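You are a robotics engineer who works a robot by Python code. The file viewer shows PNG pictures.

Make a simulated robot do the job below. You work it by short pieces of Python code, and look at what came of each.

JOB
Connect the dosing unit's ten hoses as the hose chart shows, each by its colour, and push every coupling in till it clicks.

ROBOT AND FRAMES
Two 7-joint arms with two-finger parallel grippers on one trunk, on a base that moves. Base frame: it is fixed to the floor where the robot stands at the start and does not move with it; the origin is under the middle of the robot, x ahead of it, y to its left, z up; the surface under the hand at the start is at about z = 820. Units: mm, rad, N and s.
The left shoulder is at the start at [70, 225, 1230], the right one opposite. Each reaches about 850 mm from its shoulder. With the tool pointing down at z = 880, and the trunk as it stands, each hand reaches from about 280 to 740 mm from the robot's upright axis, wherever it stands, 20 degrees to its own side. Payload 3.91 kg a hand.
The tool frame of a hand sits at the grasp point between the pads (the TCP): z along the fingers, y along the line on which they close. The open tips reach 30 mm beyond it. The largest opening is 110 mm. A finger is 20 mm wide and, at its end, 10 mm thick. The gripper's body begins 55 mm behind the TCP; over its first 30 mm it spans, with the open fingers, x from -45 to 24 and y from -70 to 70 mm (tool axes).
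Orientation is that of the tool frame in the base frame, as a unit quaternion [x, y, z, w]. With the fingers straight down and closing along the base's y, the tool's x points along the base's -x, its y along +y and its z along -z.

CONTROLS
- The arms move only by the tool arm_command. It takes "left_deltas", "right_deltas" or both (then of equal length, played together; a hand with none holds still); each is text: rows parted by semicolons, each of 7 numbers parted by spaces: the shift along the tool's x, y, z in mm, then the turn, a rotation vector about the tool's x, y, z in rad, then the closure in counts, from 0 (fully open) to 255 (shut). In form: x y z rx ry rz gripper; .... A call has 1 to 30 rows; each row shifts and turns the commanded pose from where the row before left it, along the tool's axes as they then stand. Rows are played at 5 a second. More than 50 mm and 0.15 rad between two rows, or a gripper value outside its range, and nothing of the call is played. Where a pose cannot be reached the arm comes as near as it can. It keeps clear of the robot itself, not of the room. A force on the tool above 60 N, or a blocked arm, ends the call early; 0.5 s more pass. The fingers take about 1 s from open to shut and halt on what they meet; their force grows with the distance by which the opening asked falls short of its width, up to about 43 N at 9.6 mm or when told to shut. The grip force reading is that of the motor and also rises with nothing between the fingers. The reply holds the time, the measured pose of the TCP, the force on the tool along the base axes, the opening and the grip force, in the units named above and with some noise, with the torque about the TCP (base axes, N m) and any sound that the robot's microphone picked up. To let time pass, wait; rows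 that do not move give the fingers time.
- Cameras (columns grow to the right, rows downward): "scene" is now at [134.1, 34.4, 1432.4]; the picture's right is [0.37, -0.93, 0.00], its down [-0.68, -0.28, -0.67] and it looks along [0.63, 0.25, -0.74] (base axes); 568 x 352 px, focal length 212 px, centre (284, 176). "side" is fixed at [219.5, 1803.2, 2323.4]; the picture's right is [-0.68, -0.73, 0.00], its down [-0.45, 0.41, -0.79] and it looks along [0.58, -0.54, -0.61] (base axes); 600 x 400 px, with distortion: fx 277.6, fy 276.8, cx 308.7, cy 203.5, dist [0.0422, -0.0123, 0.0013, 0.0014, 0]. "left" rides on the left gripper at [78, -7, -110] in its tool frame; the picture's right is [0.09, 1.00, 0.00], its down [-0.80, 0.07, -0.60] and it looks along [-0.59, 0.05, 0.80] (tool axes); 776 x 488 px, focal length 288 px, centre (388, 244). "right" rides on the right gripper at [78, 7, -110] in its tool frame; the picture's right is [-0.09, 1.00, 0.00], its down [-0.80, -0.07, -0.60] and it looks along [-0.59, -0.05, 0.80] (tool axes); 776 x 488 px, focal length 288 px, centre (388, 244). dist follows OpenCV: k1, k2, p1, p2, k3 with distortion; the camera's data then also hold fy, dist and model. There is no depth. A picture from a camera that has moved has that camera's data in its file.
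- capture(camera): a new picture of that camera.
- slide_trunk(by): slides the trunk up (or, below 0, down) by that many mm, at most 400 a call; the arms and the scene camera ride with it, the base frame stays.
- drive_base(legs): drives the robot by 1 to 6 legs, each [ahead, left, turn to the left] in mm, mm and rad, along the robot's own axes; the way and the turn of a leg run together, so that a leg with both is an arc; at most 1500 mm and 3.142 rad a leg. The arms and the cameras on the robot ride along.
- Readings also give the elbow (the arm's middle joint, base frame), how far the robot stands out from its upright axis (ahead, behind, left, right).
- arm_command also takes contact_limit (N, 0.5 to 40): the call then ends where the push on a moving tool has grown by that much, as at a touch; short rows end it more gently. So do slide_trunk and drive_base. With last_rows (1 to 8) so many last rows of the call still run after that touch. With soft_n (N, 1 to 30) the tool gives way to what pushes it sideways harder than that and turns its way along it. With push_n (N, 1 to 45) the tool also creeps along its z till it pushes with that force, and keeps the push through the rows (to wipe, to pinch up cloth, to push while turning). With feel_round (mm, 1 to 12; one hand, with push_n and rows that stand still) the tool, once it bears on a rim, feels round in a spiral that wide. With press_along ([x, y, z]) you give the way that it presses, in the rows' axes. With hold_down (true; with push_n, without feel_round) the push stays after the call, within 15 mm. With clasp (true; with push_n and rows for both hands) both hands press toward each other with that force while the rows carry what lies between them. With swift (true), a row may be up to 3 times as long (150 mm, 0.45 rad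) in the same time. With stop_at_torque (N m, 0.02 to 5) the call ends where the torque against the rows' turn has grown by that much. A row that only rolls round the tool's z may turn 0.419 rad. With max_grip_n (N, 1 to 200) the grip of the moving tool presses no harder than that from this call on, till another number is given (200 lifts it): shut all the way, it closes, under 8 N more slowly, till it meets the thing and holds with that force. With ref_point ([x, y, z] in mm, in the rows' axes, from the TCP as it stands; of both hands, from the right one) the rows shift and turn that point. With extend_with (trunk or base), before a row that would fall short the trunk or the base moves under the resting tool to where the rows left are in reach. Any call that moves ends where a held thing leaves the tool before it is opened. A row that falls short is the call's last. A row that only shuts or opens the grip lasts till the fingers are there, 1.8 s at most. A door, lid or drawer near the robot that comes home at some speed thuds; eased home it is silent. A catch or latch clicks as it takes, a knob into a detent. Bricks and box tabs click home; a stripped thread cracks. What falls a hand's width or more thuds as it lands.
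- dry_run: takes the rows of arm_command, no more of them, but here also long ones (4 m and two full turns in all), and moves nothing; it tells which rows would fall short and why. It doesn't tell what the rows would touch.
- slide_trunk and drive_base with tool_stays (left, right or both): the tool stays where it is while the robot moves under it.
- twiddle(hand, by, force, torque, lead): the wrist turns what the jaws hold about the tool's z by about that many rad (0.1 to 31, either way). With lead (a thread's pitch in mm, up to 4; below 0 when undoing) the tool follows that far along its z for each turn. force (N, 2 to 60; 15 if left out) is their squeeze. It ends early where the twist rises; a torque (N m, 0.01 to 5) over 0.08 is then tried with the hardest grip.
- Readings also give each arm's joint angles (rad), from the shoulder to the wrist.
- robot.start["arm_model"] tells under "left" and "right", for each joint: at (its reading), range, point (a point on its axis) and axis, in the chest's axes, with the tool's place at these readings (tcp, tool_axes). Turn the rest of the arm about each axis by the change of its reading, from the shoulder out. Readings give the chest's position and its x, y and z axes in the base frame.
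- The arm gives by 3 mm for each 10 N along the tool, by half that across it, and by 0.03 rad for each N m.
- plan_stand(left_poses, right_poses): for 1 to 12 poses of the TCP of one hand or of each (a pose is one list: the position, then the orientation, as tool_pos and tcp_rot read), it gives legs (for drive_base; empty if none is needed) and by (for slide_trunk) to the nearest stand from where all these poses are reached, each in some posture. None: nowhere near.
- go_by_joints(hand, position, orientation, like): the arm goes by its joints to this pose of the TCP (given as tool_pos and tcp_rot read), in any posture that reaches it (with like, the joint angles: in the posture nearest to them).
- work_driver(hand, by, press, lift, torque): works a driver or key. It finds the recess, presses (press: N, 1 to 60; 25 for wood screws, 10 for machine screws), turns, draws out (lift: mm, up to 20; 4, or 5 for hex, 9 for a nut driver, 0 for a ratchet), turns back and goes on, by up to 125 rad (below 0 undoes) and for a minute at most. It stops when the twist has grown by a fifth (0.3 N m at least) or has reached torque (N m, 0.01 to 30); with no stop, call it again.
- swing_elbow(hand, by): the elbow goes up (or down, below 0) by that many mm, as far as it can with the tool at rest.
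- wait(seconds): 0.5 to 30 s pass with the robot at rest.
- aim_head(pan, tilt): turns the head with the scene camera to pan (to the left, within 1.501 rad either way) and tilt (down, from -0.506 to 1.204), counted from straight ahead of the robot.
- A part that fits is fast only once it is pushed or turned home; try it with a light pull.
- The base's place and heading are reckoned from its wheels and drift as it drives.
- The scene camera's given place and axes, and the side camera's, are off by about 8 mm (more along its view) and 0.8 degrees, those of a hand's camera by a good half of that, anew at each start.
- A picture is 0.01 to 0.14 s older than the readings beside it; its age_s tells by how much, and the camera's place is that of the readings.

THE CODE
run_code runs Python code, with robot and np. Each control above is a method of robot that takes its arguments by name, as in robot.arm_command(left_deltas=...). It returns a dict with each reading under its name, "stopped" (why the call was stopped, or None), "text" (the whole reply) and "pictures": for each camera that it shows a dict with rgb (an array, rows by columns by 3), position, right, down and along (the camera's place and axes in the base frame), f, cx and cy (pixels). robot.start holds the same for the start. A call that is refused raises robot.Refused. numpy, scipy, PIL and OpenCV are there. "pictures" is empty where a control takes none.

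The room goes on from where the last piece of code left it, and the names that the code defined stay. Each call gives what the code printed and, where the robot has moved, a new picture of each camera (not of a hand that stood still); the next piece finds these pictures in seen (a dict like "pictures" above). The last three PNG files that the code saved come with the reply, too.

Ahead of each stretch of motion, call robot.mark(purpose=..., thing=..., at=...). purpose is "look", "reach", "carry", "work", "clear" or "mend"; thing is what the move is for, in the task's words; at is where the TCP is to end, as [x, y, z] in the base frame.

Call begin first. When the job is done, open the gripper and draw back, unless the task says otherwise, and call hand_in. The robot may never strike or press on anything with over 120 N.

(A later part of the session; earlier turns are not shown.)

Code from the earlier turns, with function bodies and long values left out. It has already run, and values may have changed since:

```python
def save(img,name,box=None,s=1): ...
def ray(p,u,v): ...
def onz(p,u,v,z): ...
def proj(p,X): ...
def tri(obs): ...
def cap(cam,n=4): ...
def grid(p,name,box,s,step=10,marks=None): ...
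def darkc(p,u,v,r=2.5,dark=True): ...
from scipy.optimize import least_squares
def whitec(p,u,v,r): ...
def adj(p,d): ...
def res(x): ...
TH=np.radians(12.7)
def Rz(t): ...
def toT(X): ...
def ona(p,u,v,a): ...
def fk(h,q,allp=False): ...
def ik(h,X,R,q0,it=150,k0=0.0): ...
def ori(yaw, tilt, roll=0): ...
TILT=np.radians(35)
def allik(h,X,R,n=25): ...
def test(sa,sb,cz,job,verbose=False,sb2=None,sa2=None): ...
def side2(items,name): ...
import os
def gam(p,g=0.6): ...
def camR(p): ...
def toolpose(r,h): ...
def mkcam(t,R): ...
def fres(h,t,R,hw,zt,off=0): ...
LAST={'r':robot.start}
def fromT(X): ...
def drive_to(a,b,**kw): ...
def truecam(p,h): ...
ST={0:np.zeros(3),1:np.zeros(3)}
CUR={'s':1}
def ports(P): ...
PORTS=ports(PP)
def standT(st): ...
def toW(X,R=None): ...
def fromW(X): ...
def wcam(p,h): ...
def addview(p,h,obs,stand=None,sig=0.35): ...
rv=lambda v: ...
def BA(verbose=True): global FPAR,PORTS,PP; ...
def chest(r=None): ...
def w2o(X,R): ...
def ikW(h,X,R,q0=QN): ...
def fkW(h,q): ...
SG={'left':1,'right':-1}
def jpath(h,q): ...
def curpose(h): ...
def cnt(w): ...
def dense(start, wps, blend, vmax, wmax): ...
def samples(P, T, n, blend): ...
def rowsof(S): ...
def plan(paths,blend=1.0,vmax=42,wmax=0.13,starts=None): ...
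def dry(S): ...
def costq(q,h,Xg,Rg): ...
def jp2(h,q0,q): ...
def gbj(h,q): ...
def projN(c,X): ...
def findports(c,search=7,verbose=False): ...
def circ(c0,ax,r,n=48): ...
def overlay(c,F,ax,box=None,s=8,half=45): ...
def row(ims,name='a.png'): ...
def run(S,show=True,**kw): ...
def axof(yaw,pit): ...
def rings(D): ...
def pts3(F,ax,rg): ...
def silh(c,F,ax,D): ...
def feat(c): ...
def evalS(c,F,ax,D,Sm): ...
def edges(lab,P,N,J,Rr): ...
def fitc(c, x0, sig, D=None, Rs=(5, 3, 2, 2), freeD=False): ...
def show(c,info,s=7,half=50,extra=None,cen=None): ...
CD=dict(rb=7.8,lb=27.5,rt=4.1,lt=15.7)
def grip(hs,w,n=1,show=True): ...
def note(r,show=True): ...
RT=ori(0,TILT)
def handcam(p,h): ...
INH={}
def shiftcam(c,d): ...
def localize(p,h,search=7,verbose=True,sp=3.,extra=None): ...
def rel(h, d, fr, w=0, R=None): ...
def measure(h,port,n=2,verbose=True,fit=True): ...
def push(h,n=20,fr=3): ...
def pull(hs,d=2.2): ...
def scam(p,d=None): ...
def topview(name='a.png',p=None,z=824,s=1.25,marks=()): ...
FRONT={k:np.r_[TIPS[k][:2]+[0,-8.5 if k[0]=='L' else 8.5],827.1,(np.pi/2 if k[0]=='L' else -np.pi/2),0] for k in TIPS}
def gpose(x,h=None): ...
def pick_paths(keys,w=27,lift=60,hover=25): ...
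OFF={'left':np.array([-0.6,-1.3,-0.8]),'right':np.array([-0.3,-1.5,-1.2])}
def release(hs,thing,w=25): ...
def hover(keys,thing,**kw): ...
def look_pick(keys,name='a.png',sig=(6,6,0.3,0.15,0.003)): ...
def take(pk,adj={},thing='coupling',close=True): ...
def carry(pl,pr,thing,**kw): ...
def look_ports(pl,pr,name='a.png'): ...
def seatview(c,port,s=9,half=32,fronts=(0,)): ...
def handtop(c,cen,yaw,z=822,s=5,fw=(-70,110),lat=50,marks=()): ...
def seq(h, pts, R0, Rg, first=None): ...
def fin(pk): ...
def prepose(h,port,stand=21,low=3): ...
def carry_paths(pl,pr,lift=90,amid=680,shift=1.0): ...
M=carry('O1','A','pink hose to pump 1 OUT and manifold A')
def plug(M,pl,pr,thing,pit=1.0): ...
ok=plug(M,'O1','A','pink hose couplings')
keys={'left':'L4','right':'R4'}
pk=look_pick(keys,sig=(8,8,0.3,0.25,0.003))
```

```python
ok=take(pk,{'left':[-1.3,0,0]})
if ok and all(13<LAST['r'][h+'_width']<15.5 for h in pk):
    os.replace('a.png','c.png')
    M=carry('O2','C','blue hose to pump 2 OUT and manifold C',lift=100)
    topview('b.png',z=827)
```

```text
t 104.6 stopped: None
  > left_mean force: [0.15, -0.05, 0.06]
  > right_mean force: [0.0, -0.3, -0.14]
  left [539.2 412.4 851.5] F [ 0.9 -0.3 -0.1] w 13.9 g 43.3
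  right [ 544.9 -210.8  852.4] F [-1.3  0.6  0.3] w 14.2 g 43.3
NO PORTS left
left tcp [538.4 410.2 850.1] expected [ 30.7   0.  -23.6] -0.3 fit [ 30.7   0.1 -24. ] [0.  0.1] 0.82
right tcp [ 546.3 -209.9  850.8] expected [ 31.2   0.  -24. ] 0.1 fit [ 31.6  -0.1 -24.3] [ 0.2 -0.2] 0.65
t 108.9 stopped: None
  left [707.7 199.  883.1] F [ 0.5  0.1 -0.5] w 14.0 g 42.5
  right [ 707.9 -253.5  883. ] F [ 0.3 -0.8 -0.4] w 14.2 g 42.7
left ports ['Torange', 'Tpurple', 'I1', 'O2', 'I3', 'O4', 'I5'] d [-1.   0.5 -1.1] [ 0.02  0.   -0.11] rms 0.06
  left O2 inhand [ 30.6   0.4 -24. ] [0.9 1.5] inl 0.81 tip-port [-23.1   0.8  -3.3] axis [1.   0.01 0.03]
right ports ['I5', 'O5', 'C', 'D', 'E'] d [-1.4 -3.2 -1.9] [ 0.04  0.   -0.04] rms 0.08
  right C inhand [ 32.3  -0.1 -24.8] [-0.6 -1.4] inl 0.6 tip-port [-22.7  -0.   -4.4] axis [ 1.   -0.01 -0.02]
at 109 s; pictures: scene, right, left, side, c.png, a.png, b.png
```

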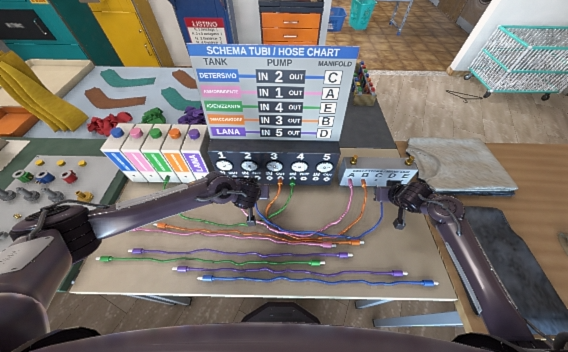

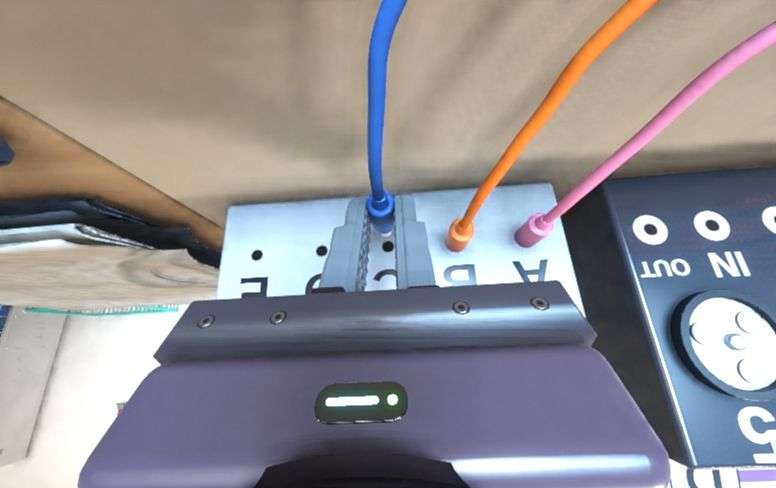

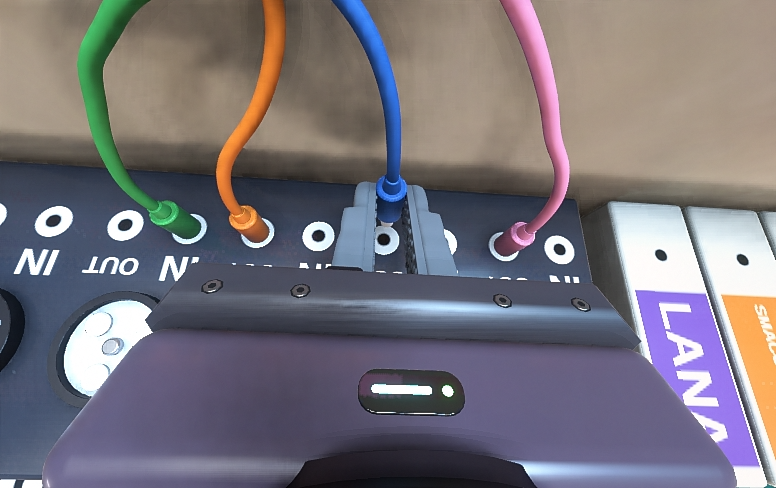

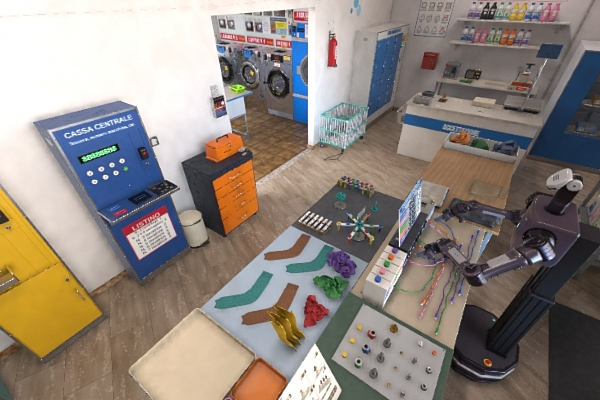

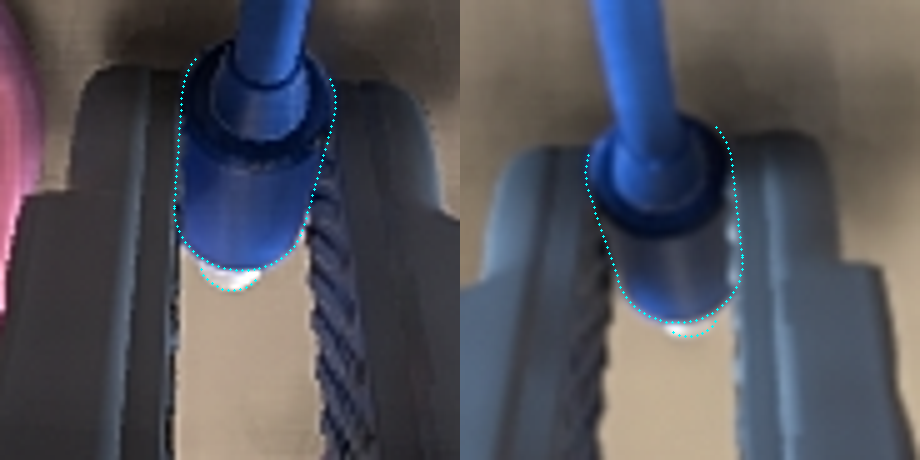

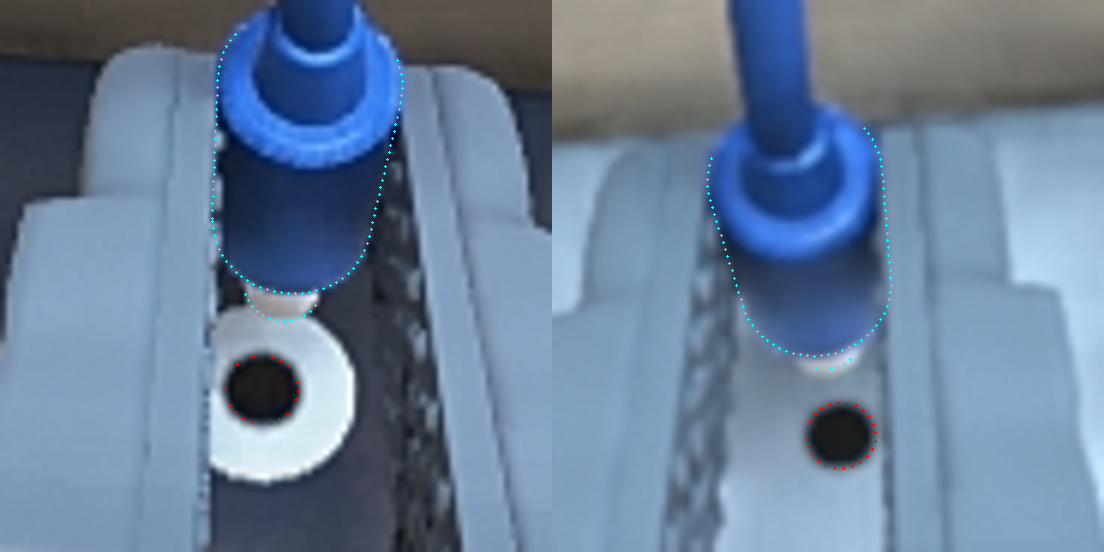

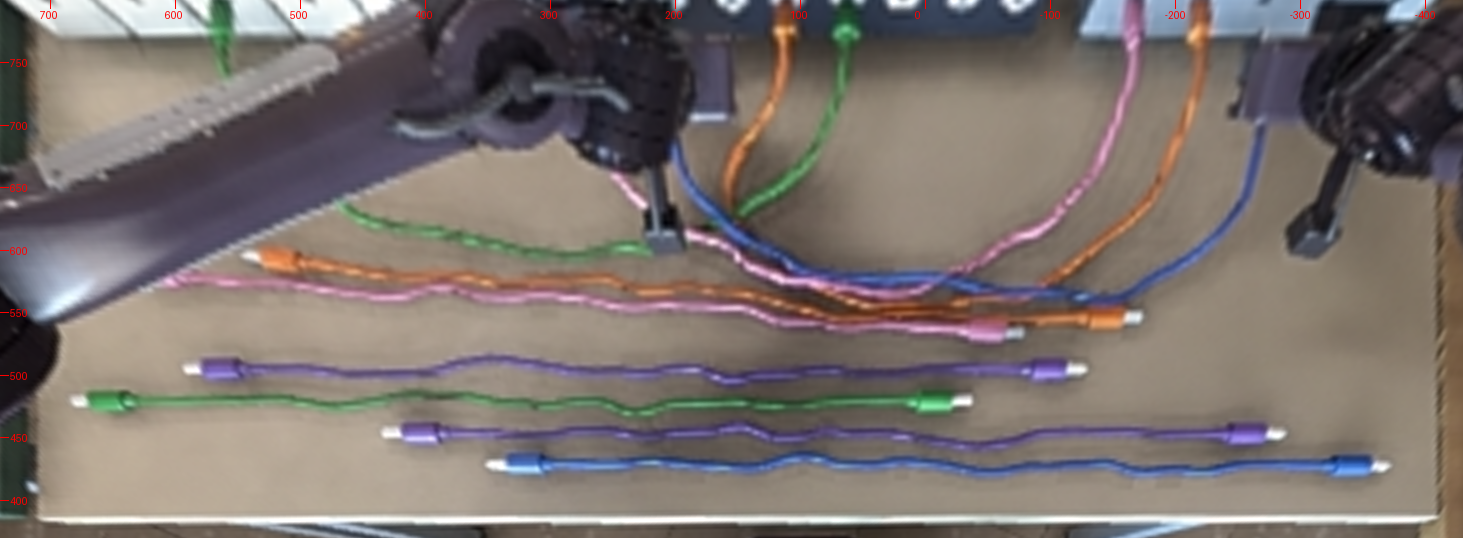

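```python
ok=plug(M,'O2','C','blue hose couplings');print(ok)
topview(z=827);
```

```text
left O2 inhand [ 30.6   0.4 -24. ] [0.8 2.1] inl 0.77 tip-port [-3.2  0.5  0. ] axis [1.   0.01 0.04]
    114.0 ['the left tool went since the first touch: [14.4, 3.2, 1.3]', 'heard: snap'] stopped in row 2 (left hand): it sank and bears again, or is held from two 
  right C inhand [ 32.5  -0.4 -24.6] [-1.  -0.4] inl 0.68 tip-port [-3.  -0.7  1.3] axis [ 1.   -0.02  0.02]
    119.2 ['the right tool went since the first touch: [7.9, 1.7, 1.8]', 'heard: snap'] stopped in row 2 (right hand): it sank and bears again, or is held from two
  left O2 inhand [ 30.6   0.4 -24. ] [0.8 2.1] inl 0 tip-port [14.7  0.1  0.8] axis [1.   0.01 0.02]
PULL left 7.4 7.4 depth 14.7
  right C inhand [ 32.5  -0.4 -24.6] [-1.  -0.4] inl 0 tip-port [12.9 -0.5 -0.1] axis [ 1.   -0.01 -0.04]
PULL right 6.8 9.5 depth 12.9
True
at 120 s; pictures: scene, right, left, side, a.png
```

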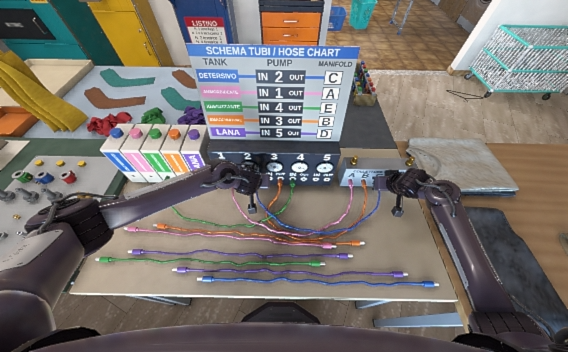

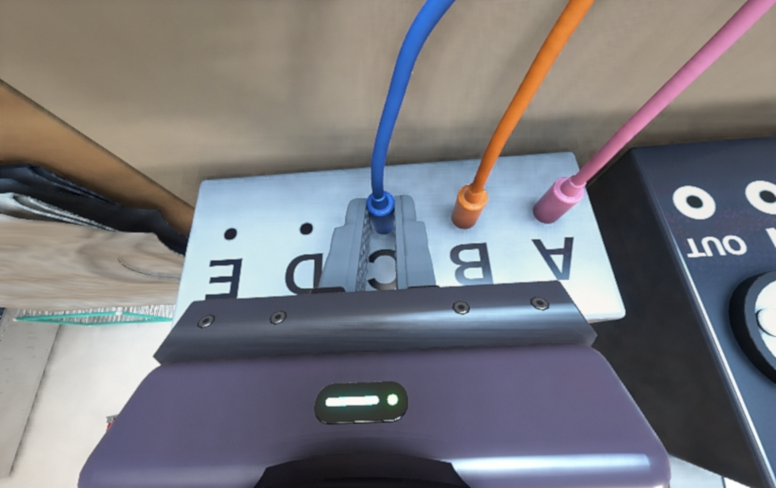

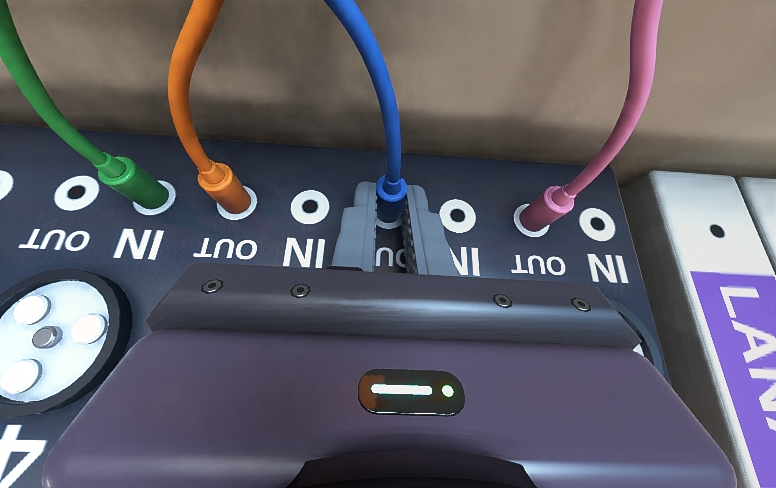

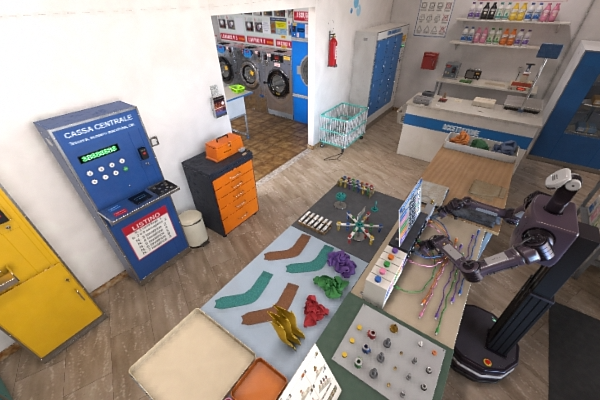

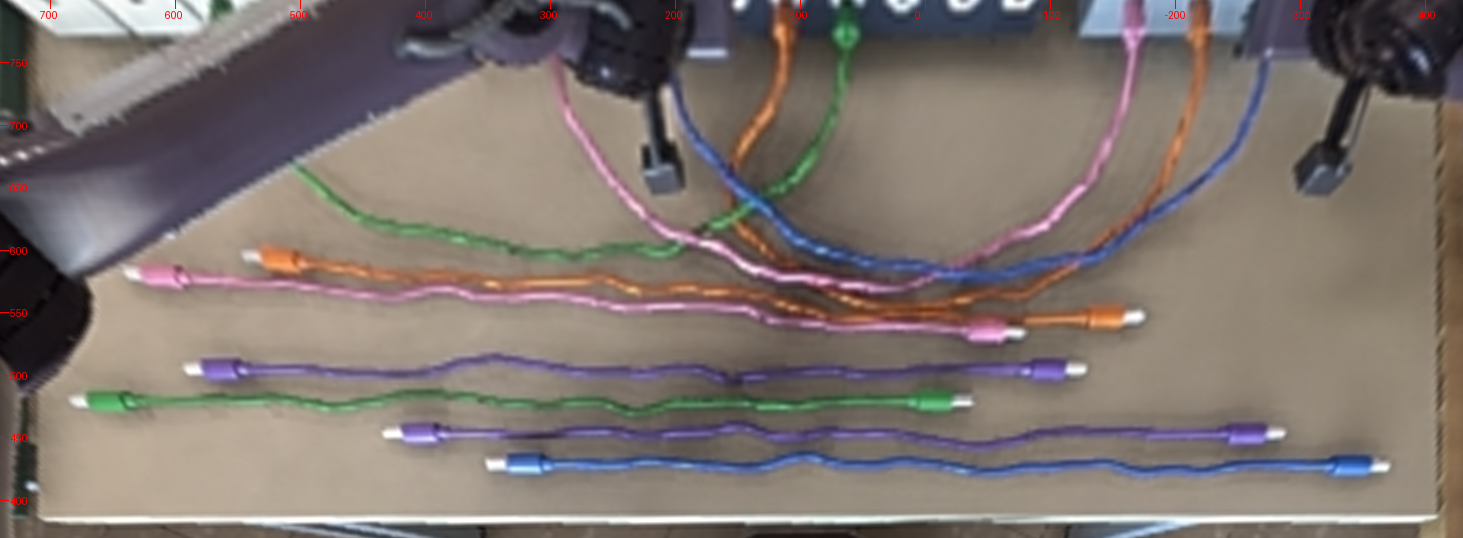

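```python
def liftoff(hs,w=22,d=(-45,0,62)):
    paths={}
    for h in hs:
        X,R=curpose(h);paths[h]=[(X+[-22,0,32],ori(0,TILT),25,0.7),(X+np.array(d),ori(SG[h]*0.25,TILT),w)]
    return run(plan(paths),False)
def newstand():
    s=max(ST)+1;ST[s]=ST[CUR['s']].copy();CUR['s']=s
def restand(hs=('left','right'),search=12):
    # shift the stand so that the ports seen by the hand cameras fit
    V=[]
    for h in hs:
        p=cap(h,2);c,ob,d=localize(p,h,search=search,sp=10.)
        if ob: V.append((p,h,ob))
    s0=ST[CUR['s']].copy()
    def f(x):
        ST[CUR['s']]=s0+x[:3];r=[x[:3]/[15,15,0.02]]
        for j,(p,h,ob) in enumerate(V):
            d=x[3+6*j:9+6*j];c=shiftcam(wcam(p,h),np.r_[OFF[h],0,0,0]+d)
            r+=[((projN(c,np.array([PORTS[k] for k in ob]))-np.array(list(ob.values())))/0.25).ravel(),d[:3]/1.0,d[3:]/0.0015]
        return np.concatenate(r)
    s=least_squares(f,np.zeros(3+6*len(V)),loss='soft_l1',x_scale='jac');f(s.x);print('stand shift',s.x[:2],np.degrees(s.x[2]),'cost',round(s.cost,1))
def step_to(a,b):
    x,y,hd=LAST['r']['robot x, y, heading'];g=fromW([a,b,0]);th=TH-ST[CUR['s']][2];dth=th-hd
    if abs(dth)<0.015: dth=0
    d=Rz(-hd-dth/2)@(g-[x,y,0])
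    r=note(robot.drive_base(legs=[[float(d[0]),float(d[1]),float(dth)]]));newstand()
    x,y,hd=r['robot x, y, heading'];print('base at',toW([x,y,0]).round(),round(hd,3));return r
x,y,hd=LAST['r']['robot x, y, heading'];print(toW([x,y,0]))
release(['left','right'],'blue hose');liftoff(['left','right'])
robot.mark(purpose='reach',thing='purple hose couplings',at=fromW(gpose(FRONT['L3'])[0]).tolist())
r=step_to(165,270)
restand()
```

```text
[165.54 100.65   0.  ]
t 126.9 stopped: None
  left [698.6 370.9 951.1] F [ 0.2 -0.2  0.4] w 22.1 g 0.0
  right [696.7 -81.  951.4] F [ 0.4 -0.8 -0.1] w 21.9 g 0.2
base at [169. 268.   0.] 0.232
left ports ['Tblue', 'Tpink', 'Torange', 'Tpurple', 'I1', 'I2'] d [-1.4 -0.2 -0.9] [ 0.01  0.   -0.16] rms 0.05
right ports ['O4', 'I5', 'O5', 'D', 'E'] d [-1.3  0.6 -2.3] [-0.03  0.   -0.02] rms 0.02
stand shift [-0.86  1.78] -0.08484678951102333 cost 1.7
at 127 s; pictures: scene, right, left, side
```

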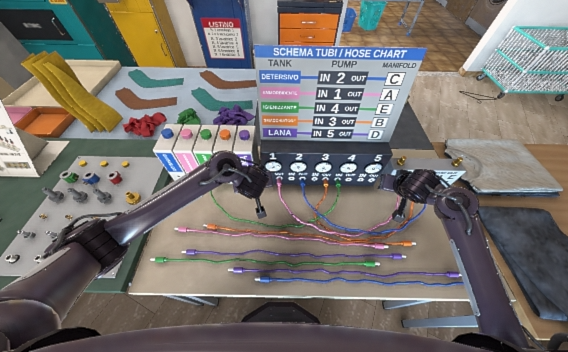

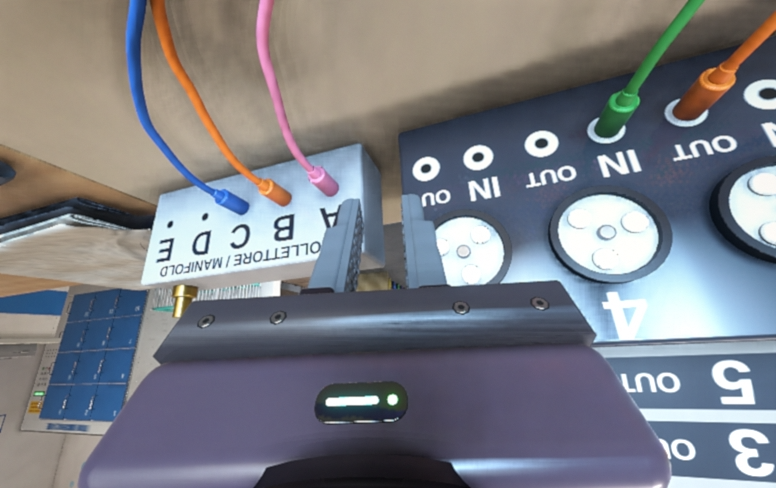

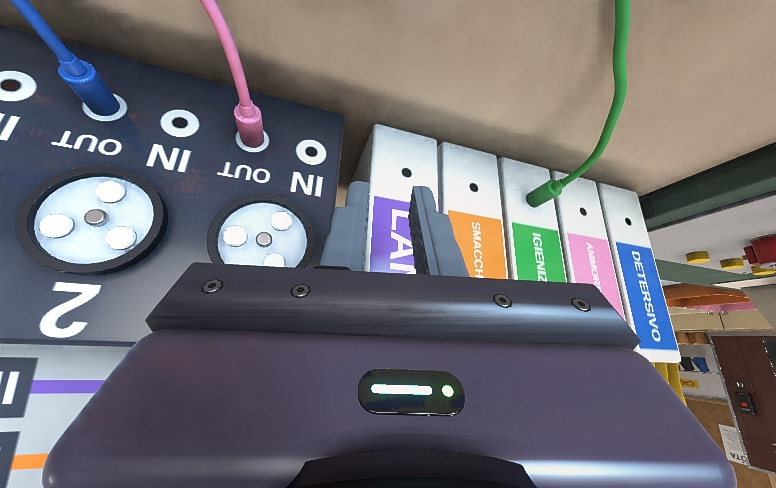

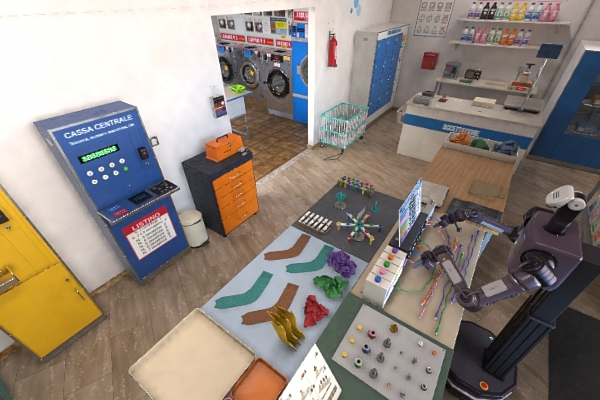

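```python
def pick_paths(keys,w=22,lift=60,hover=25,air=False):
    paths={}
    for h,k in keys.items():
        X,R=curpose(h);E,Rg=gpose(FRONT[k]);E=E+[0 if air else 2,0,hover]-OFF[h]*[1,1,0];yaw=FRONT[k][3]
        p1=X if air else X+[-25,0,36];mid=(p1+E)/2;mid[2]=E[2]+lift;mid[0]=min(mid[0],690)
        p3=E+(p1-E)*[0.06,0.06,0]+[0,0,22]
        paths[h]=([] if air else [(p1,ori(0,TILT),25,0.7)])+[(mid,ori(yaw*(0.6 if air else 0.5),TILT),w),(p3,ori(yaw*0.95,TILT),w),(E,Rg,w,0.6)]
    return paths
keys={'left':'L3','right':'R3'}
r=hover(keys,'purple hose couplings',air=True)
pk=look_pick(keys,sig=(8,8,0.3,0.25,0.003))
```

```text
t 129.9 stopped: None
  left [504.4 545.4 876.2] F [-0.2  0.1  0.1] w 22.1 g 0.0
  right [504.3 -77.2 874.5] F [-1.  -0.4  0.1] w 21.9 g 0.0
left ports ['Tblue'] d [ 0.5 -2.3 -0.5] [ 0.   -0.01 -0.03] rms 0.01
left L3 front [505.8 574.3 826.6] was [504.4 574.7] yaw 89.7 inl 0.98 move [ -0.9   2.7 -24.8] rot [ 0.  -0.2 -0.2]
NO PORTS right
right R3 front [ 506.6 -111.3  826.6] was [ 504.5 -109. ] yaw -89.8 inl 0.99 move [ -0.3  -2.4 -23.1] rot [-0.2 -0.   0.4]
at 130 s; pictures: scene, right, left, side, a.png
```

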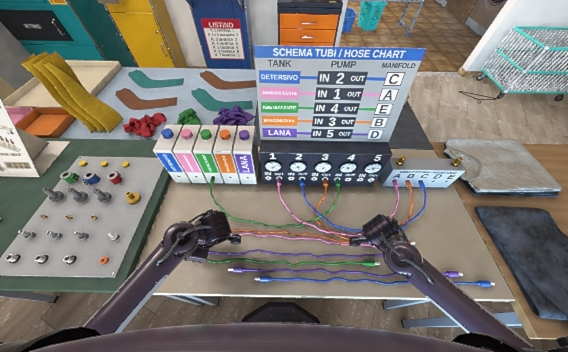

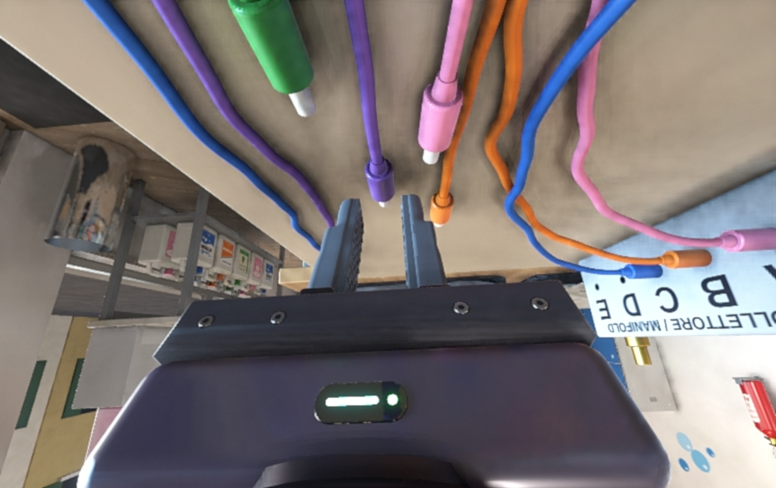

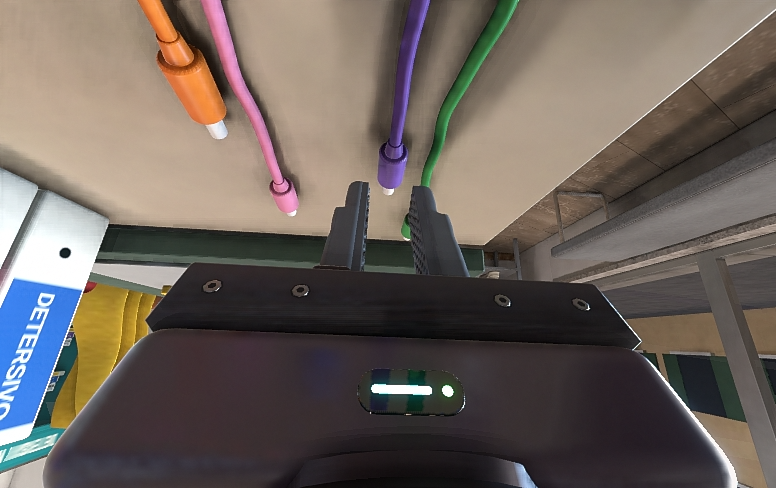

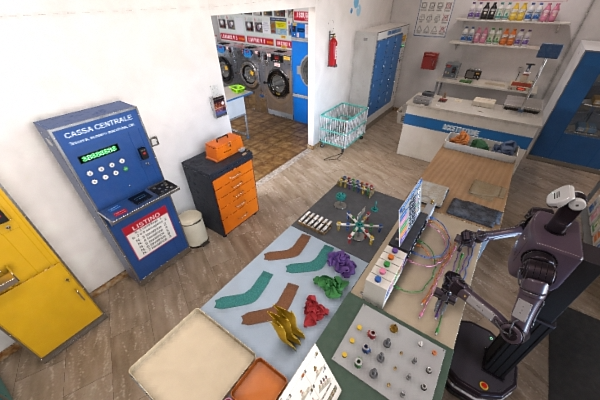

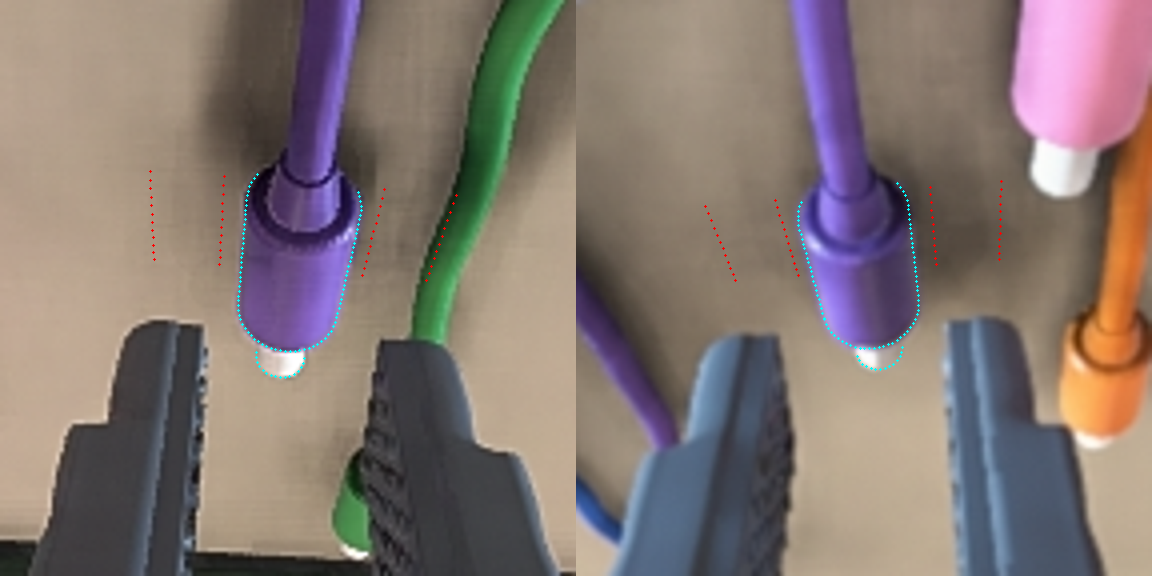

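```python
ok=take(pk,{'left':[1.8,0,0]})
if ok and all(13<LAST['r'][h+'_width']<15.5 for h in pk):
    os.replace('a.png','c.png')
    M=carry('Tpurple','I5','purple hose to tank LANA and pump 5 IN',lift=100)
    topview('b.png',z=827)
```

```text
t 132.4 stopped: None
  > left_mean force: [-0.03, 0.21, 0.74]
  > right_mean force: [0.15, -0.2, 0.36]
  left [505.9 547.9 851.8] F [0.4 0.3 1.8] w 14.2 g 42.9
  right [506.7 -79.1 850.6] F [ 0.2 -0.5  0.5] w 14.3 g 43.0
left tcp [508.4 545.4 850. ] expected [ 28.8   0.  -23.4] -0.1 fit [ 28.8   0.1 -24.2] [ 0.4 -0.7] 0.8
NO PORTS right
right tcp [507.2 -79.4 847.7] expected [ 31.7   0.  -21.3] -0.3 fit [ 31.6  -0.  -23.8] [-0.2 -0.2] 0.64
t 136.8 stopped: None
  left [710.2 409.3 884.5] F [ 0.5 -0.1 -0.7] w 14.2 g 43.1
  right [708.1 -24.6 888.1] F [-1.  -0.1  0.5] w 14.4 g 42.4
left ports ['Tblue', 'Tpink', 'Torange', 'I1', 'I2'] d [-1.  -2.9 -0.3] [ 0.01 -0.   -0.1 ] rms 0.04
  left Tpurple inhand [ 29.5   0.5 -24.5] [ 1.1 -0.6] inl 0.73 tip-port [-21.8   0.9  -3.9] axis [ 1.    0.02 -0.02]
right ports ['I3', 'O4', 'I5', 'D'] d [-0.5 -2.7 -0.2] [-0.05 -0.   -0.11] rms 0.21
  right I5 inhand [ 32.1  -0.5 -23.9] [-0.9  0.9] inl 0.7 tip-port [-22.5  -3.2   0.9] axis [ 1.   -0.02  0.02]
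at 137 s; pictures: scene, right, left, side, c.png, a.png, b.png
```

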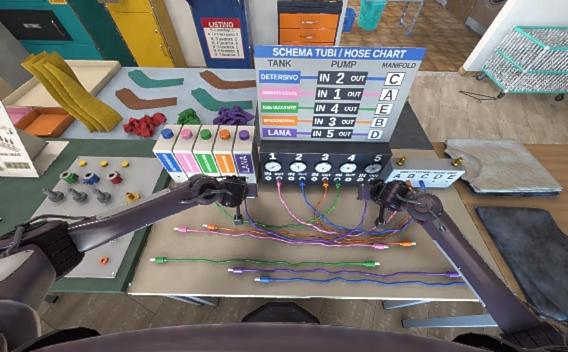

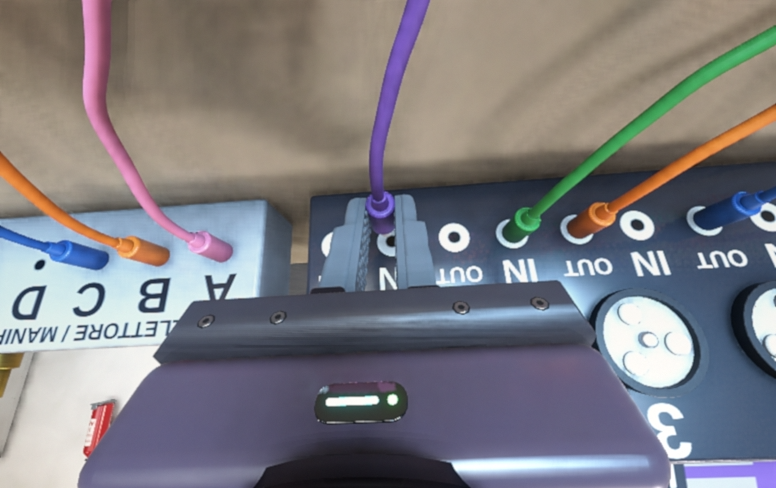

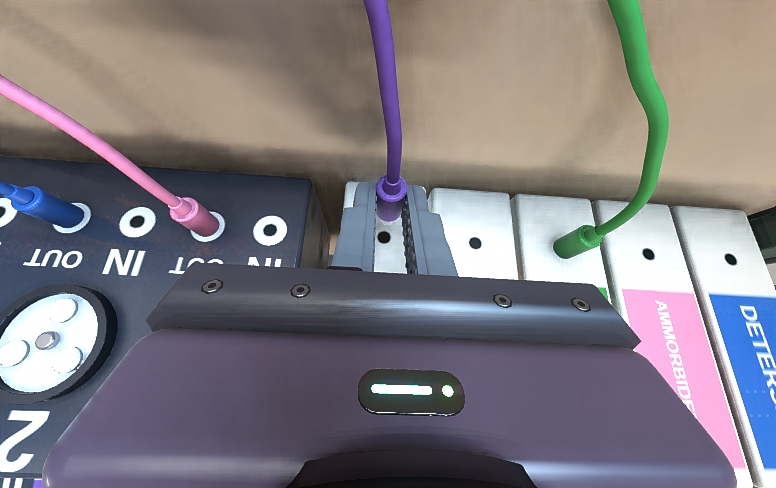

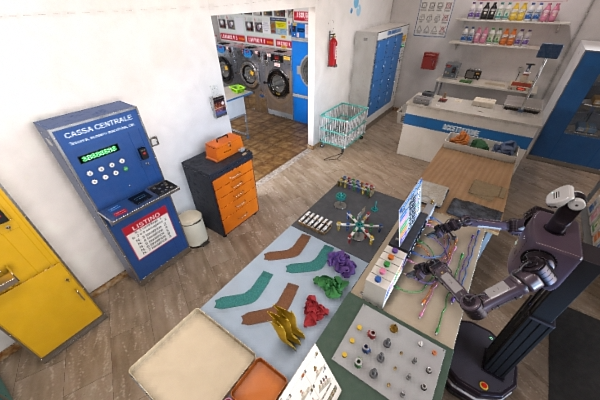

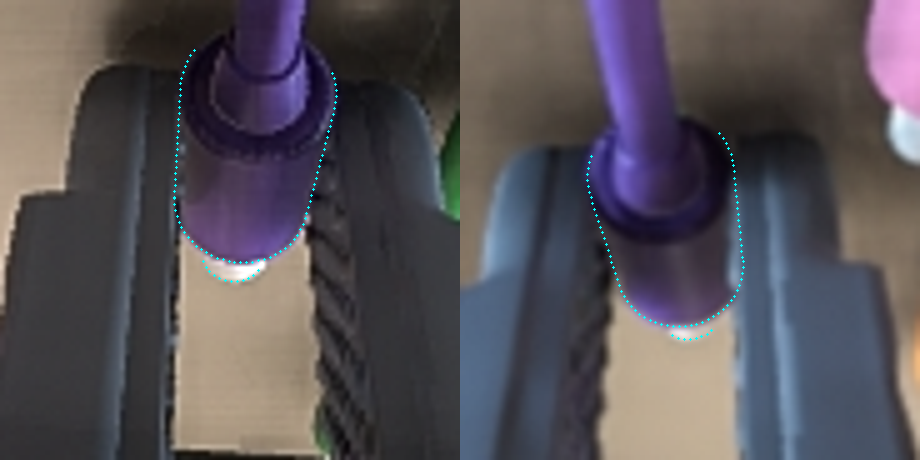

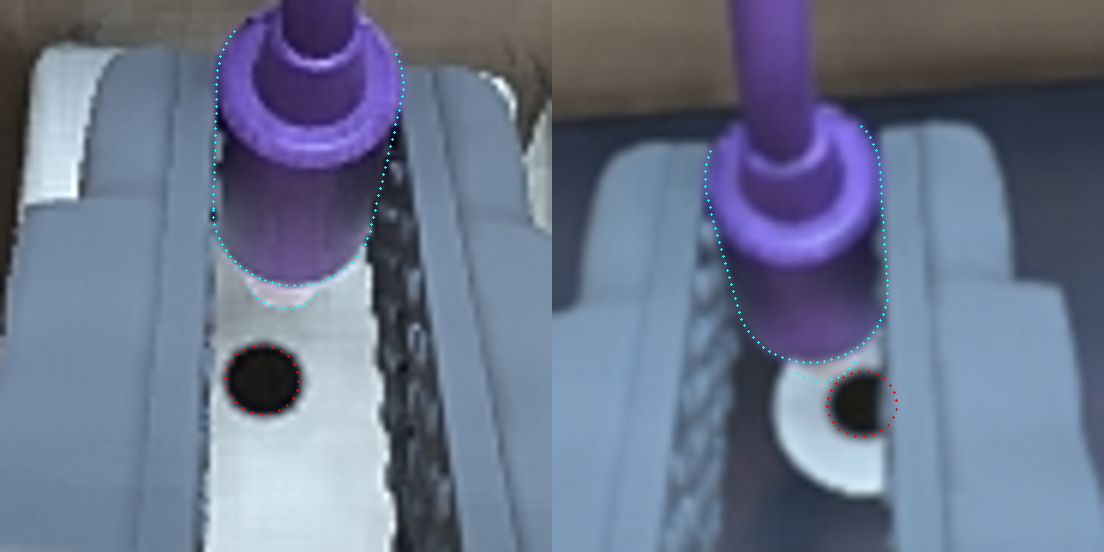

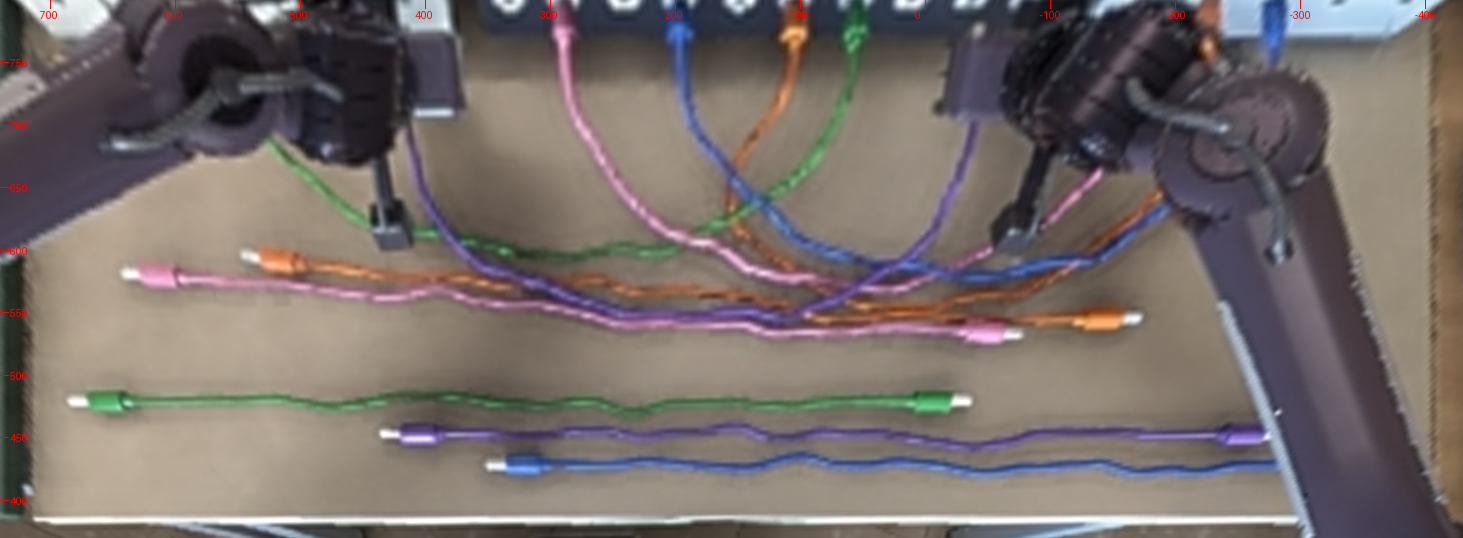

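```python
ok=plug(M,'Tpurple','I5','purple hose couplings');print(ok)
topview(z=827);
```

```text
left Tpurple inhand [ 29.5   0.5 -24.5] [ 1.2 -0.7] inl 0.74 tip-port [-3.6 -1.6 -0.5] axis [1.   0.01 0.01]
    143.2 ['the left tool went since the first touch: [15.8, 5.6, 3.7]', 'heard: snap'] stopped in row 2 (left hand): it sank and bears again, or is held from two 
  right I5 inhand [ 32.2  -0.3 -24. ] [-0.7  1. ] inl 0.74 tip-port [-3.9  0.3 -1.1] axis [ 1.   -0.01  0.03]
    148.1 ['the right tool went since the first touch: [14.9, 3.9, 2.5]', 'heard: snap'] stopped in row 2 (right hand): it sank and bears again, or is held from two
  left Tpurple inhand [ 29.5   0.5 -24.5] [ 1.2 -0.7] inl 0 tip-port [13.2  0.4  1.1] axis [ 1.    0.01 -0.02]
PULL left 7.9 8.7 depth 13.2
  right I5 inhand [ 32.2  -0.3 -24. ] [-0.7  1. ] inl 0 tip-port [13.9 -0.2  1.1] axis [ 1.   -0.02  0.01]
PULL right 4.5 6.1 depth 13.9
True
at 149 s; pictures: scene, right, left, side, a.png
```

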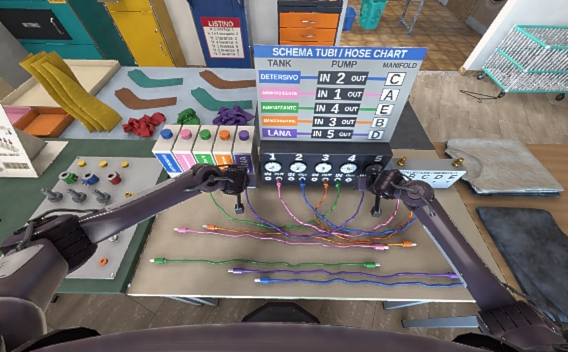

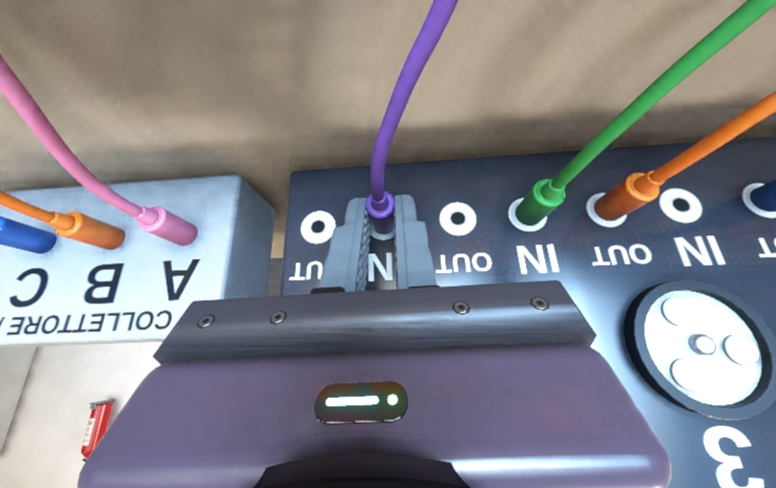

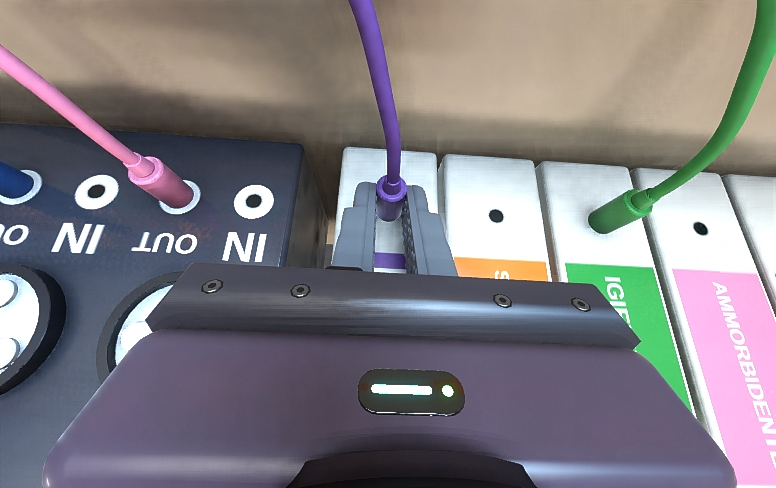

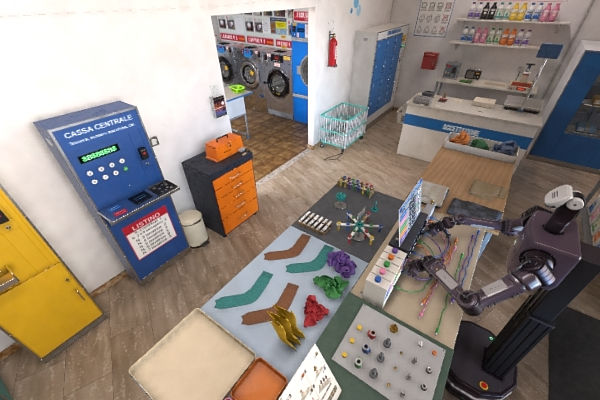

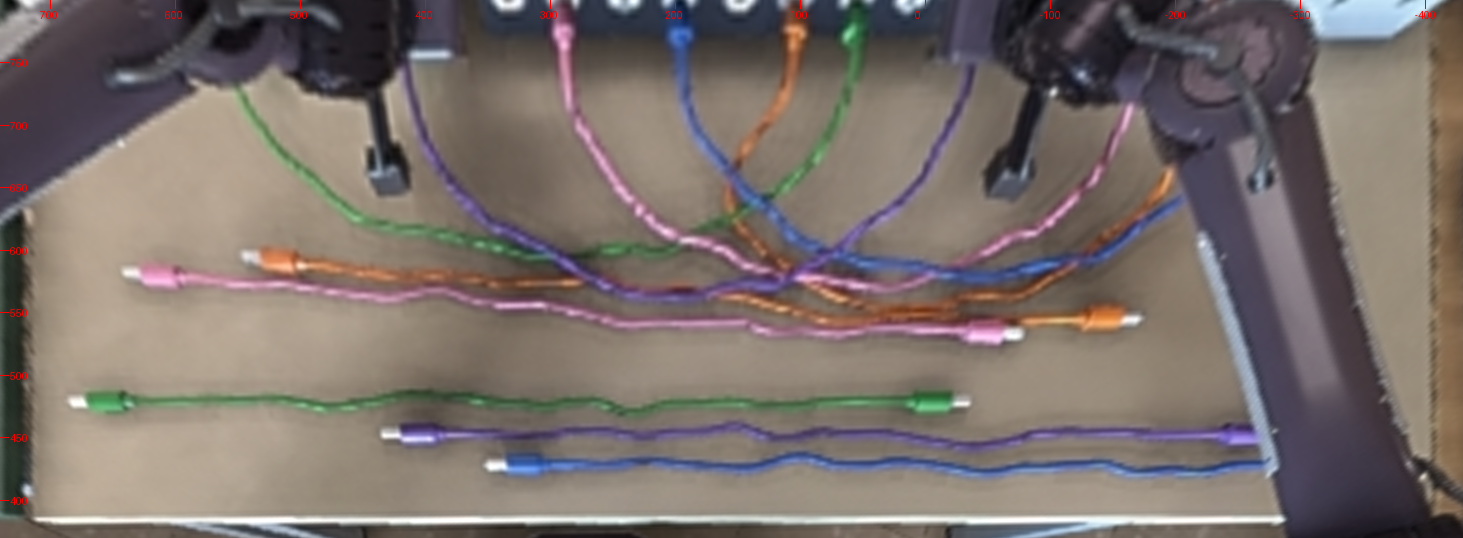

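```python
FRONT['L6']=np.array([594,527,826.6,np.radians(85),0]);FRONT['R6']=np.array([546,-160,826.6,np.radians(-90),0])
release(['left','right'],'purple hose')
keys={'left':'L6','right':'R6'}
r=hover(keys,'orange hose couplings',w=21)
pk=look_pick(keys,sig=(8,8,0.3,0.25,0.003))
p=cap('left',2);c,ob,dd=localize(p,'left',sp=2.);x=pk['left'][1];row([handtop(c,x,x[3],fw=(-60,70))],'b.png')
```

```text
t 154.5 stopped: None
  left [591.4 497.6 874.8] F [-0.4 -0.3 -0.4] w 21.3 g 0.0
  right [ 547.5 -130.4  874.9] F [-0.4 -0.5 -0.4] w 21.3 g 0.0
left ports ['Tpink'] d [ 1.1 -2.4 -0.6] [ 0.   -0.01 -0.03] rms 0.01
left L6 front [595.6 527.2 826.3] was [594. 527.] yaw 83.0 inl 0.99 move [ -2.2   2.  -23.3] rot [-0.1 -0.3 -2. ]
right ports ['D'] d [ 0.8 -0.6 -2.4] [0.02 0.02 0.03] rms 0.02
right R6 front [ 548.6 -155.4  826.3] was [ 546. -160.] yaw -88.4 inl 0.93 move [ -1.5   6.2 -23.2] rot [ 0.  -0.6  1.5]
left ports ['Tpink'] d [ 1.1 -2.4 -0.6] [ 0.   -0.01 -0.03] rms 0.01
at 154 s; pictures: scene, right, left, side, a.png, b.png
```

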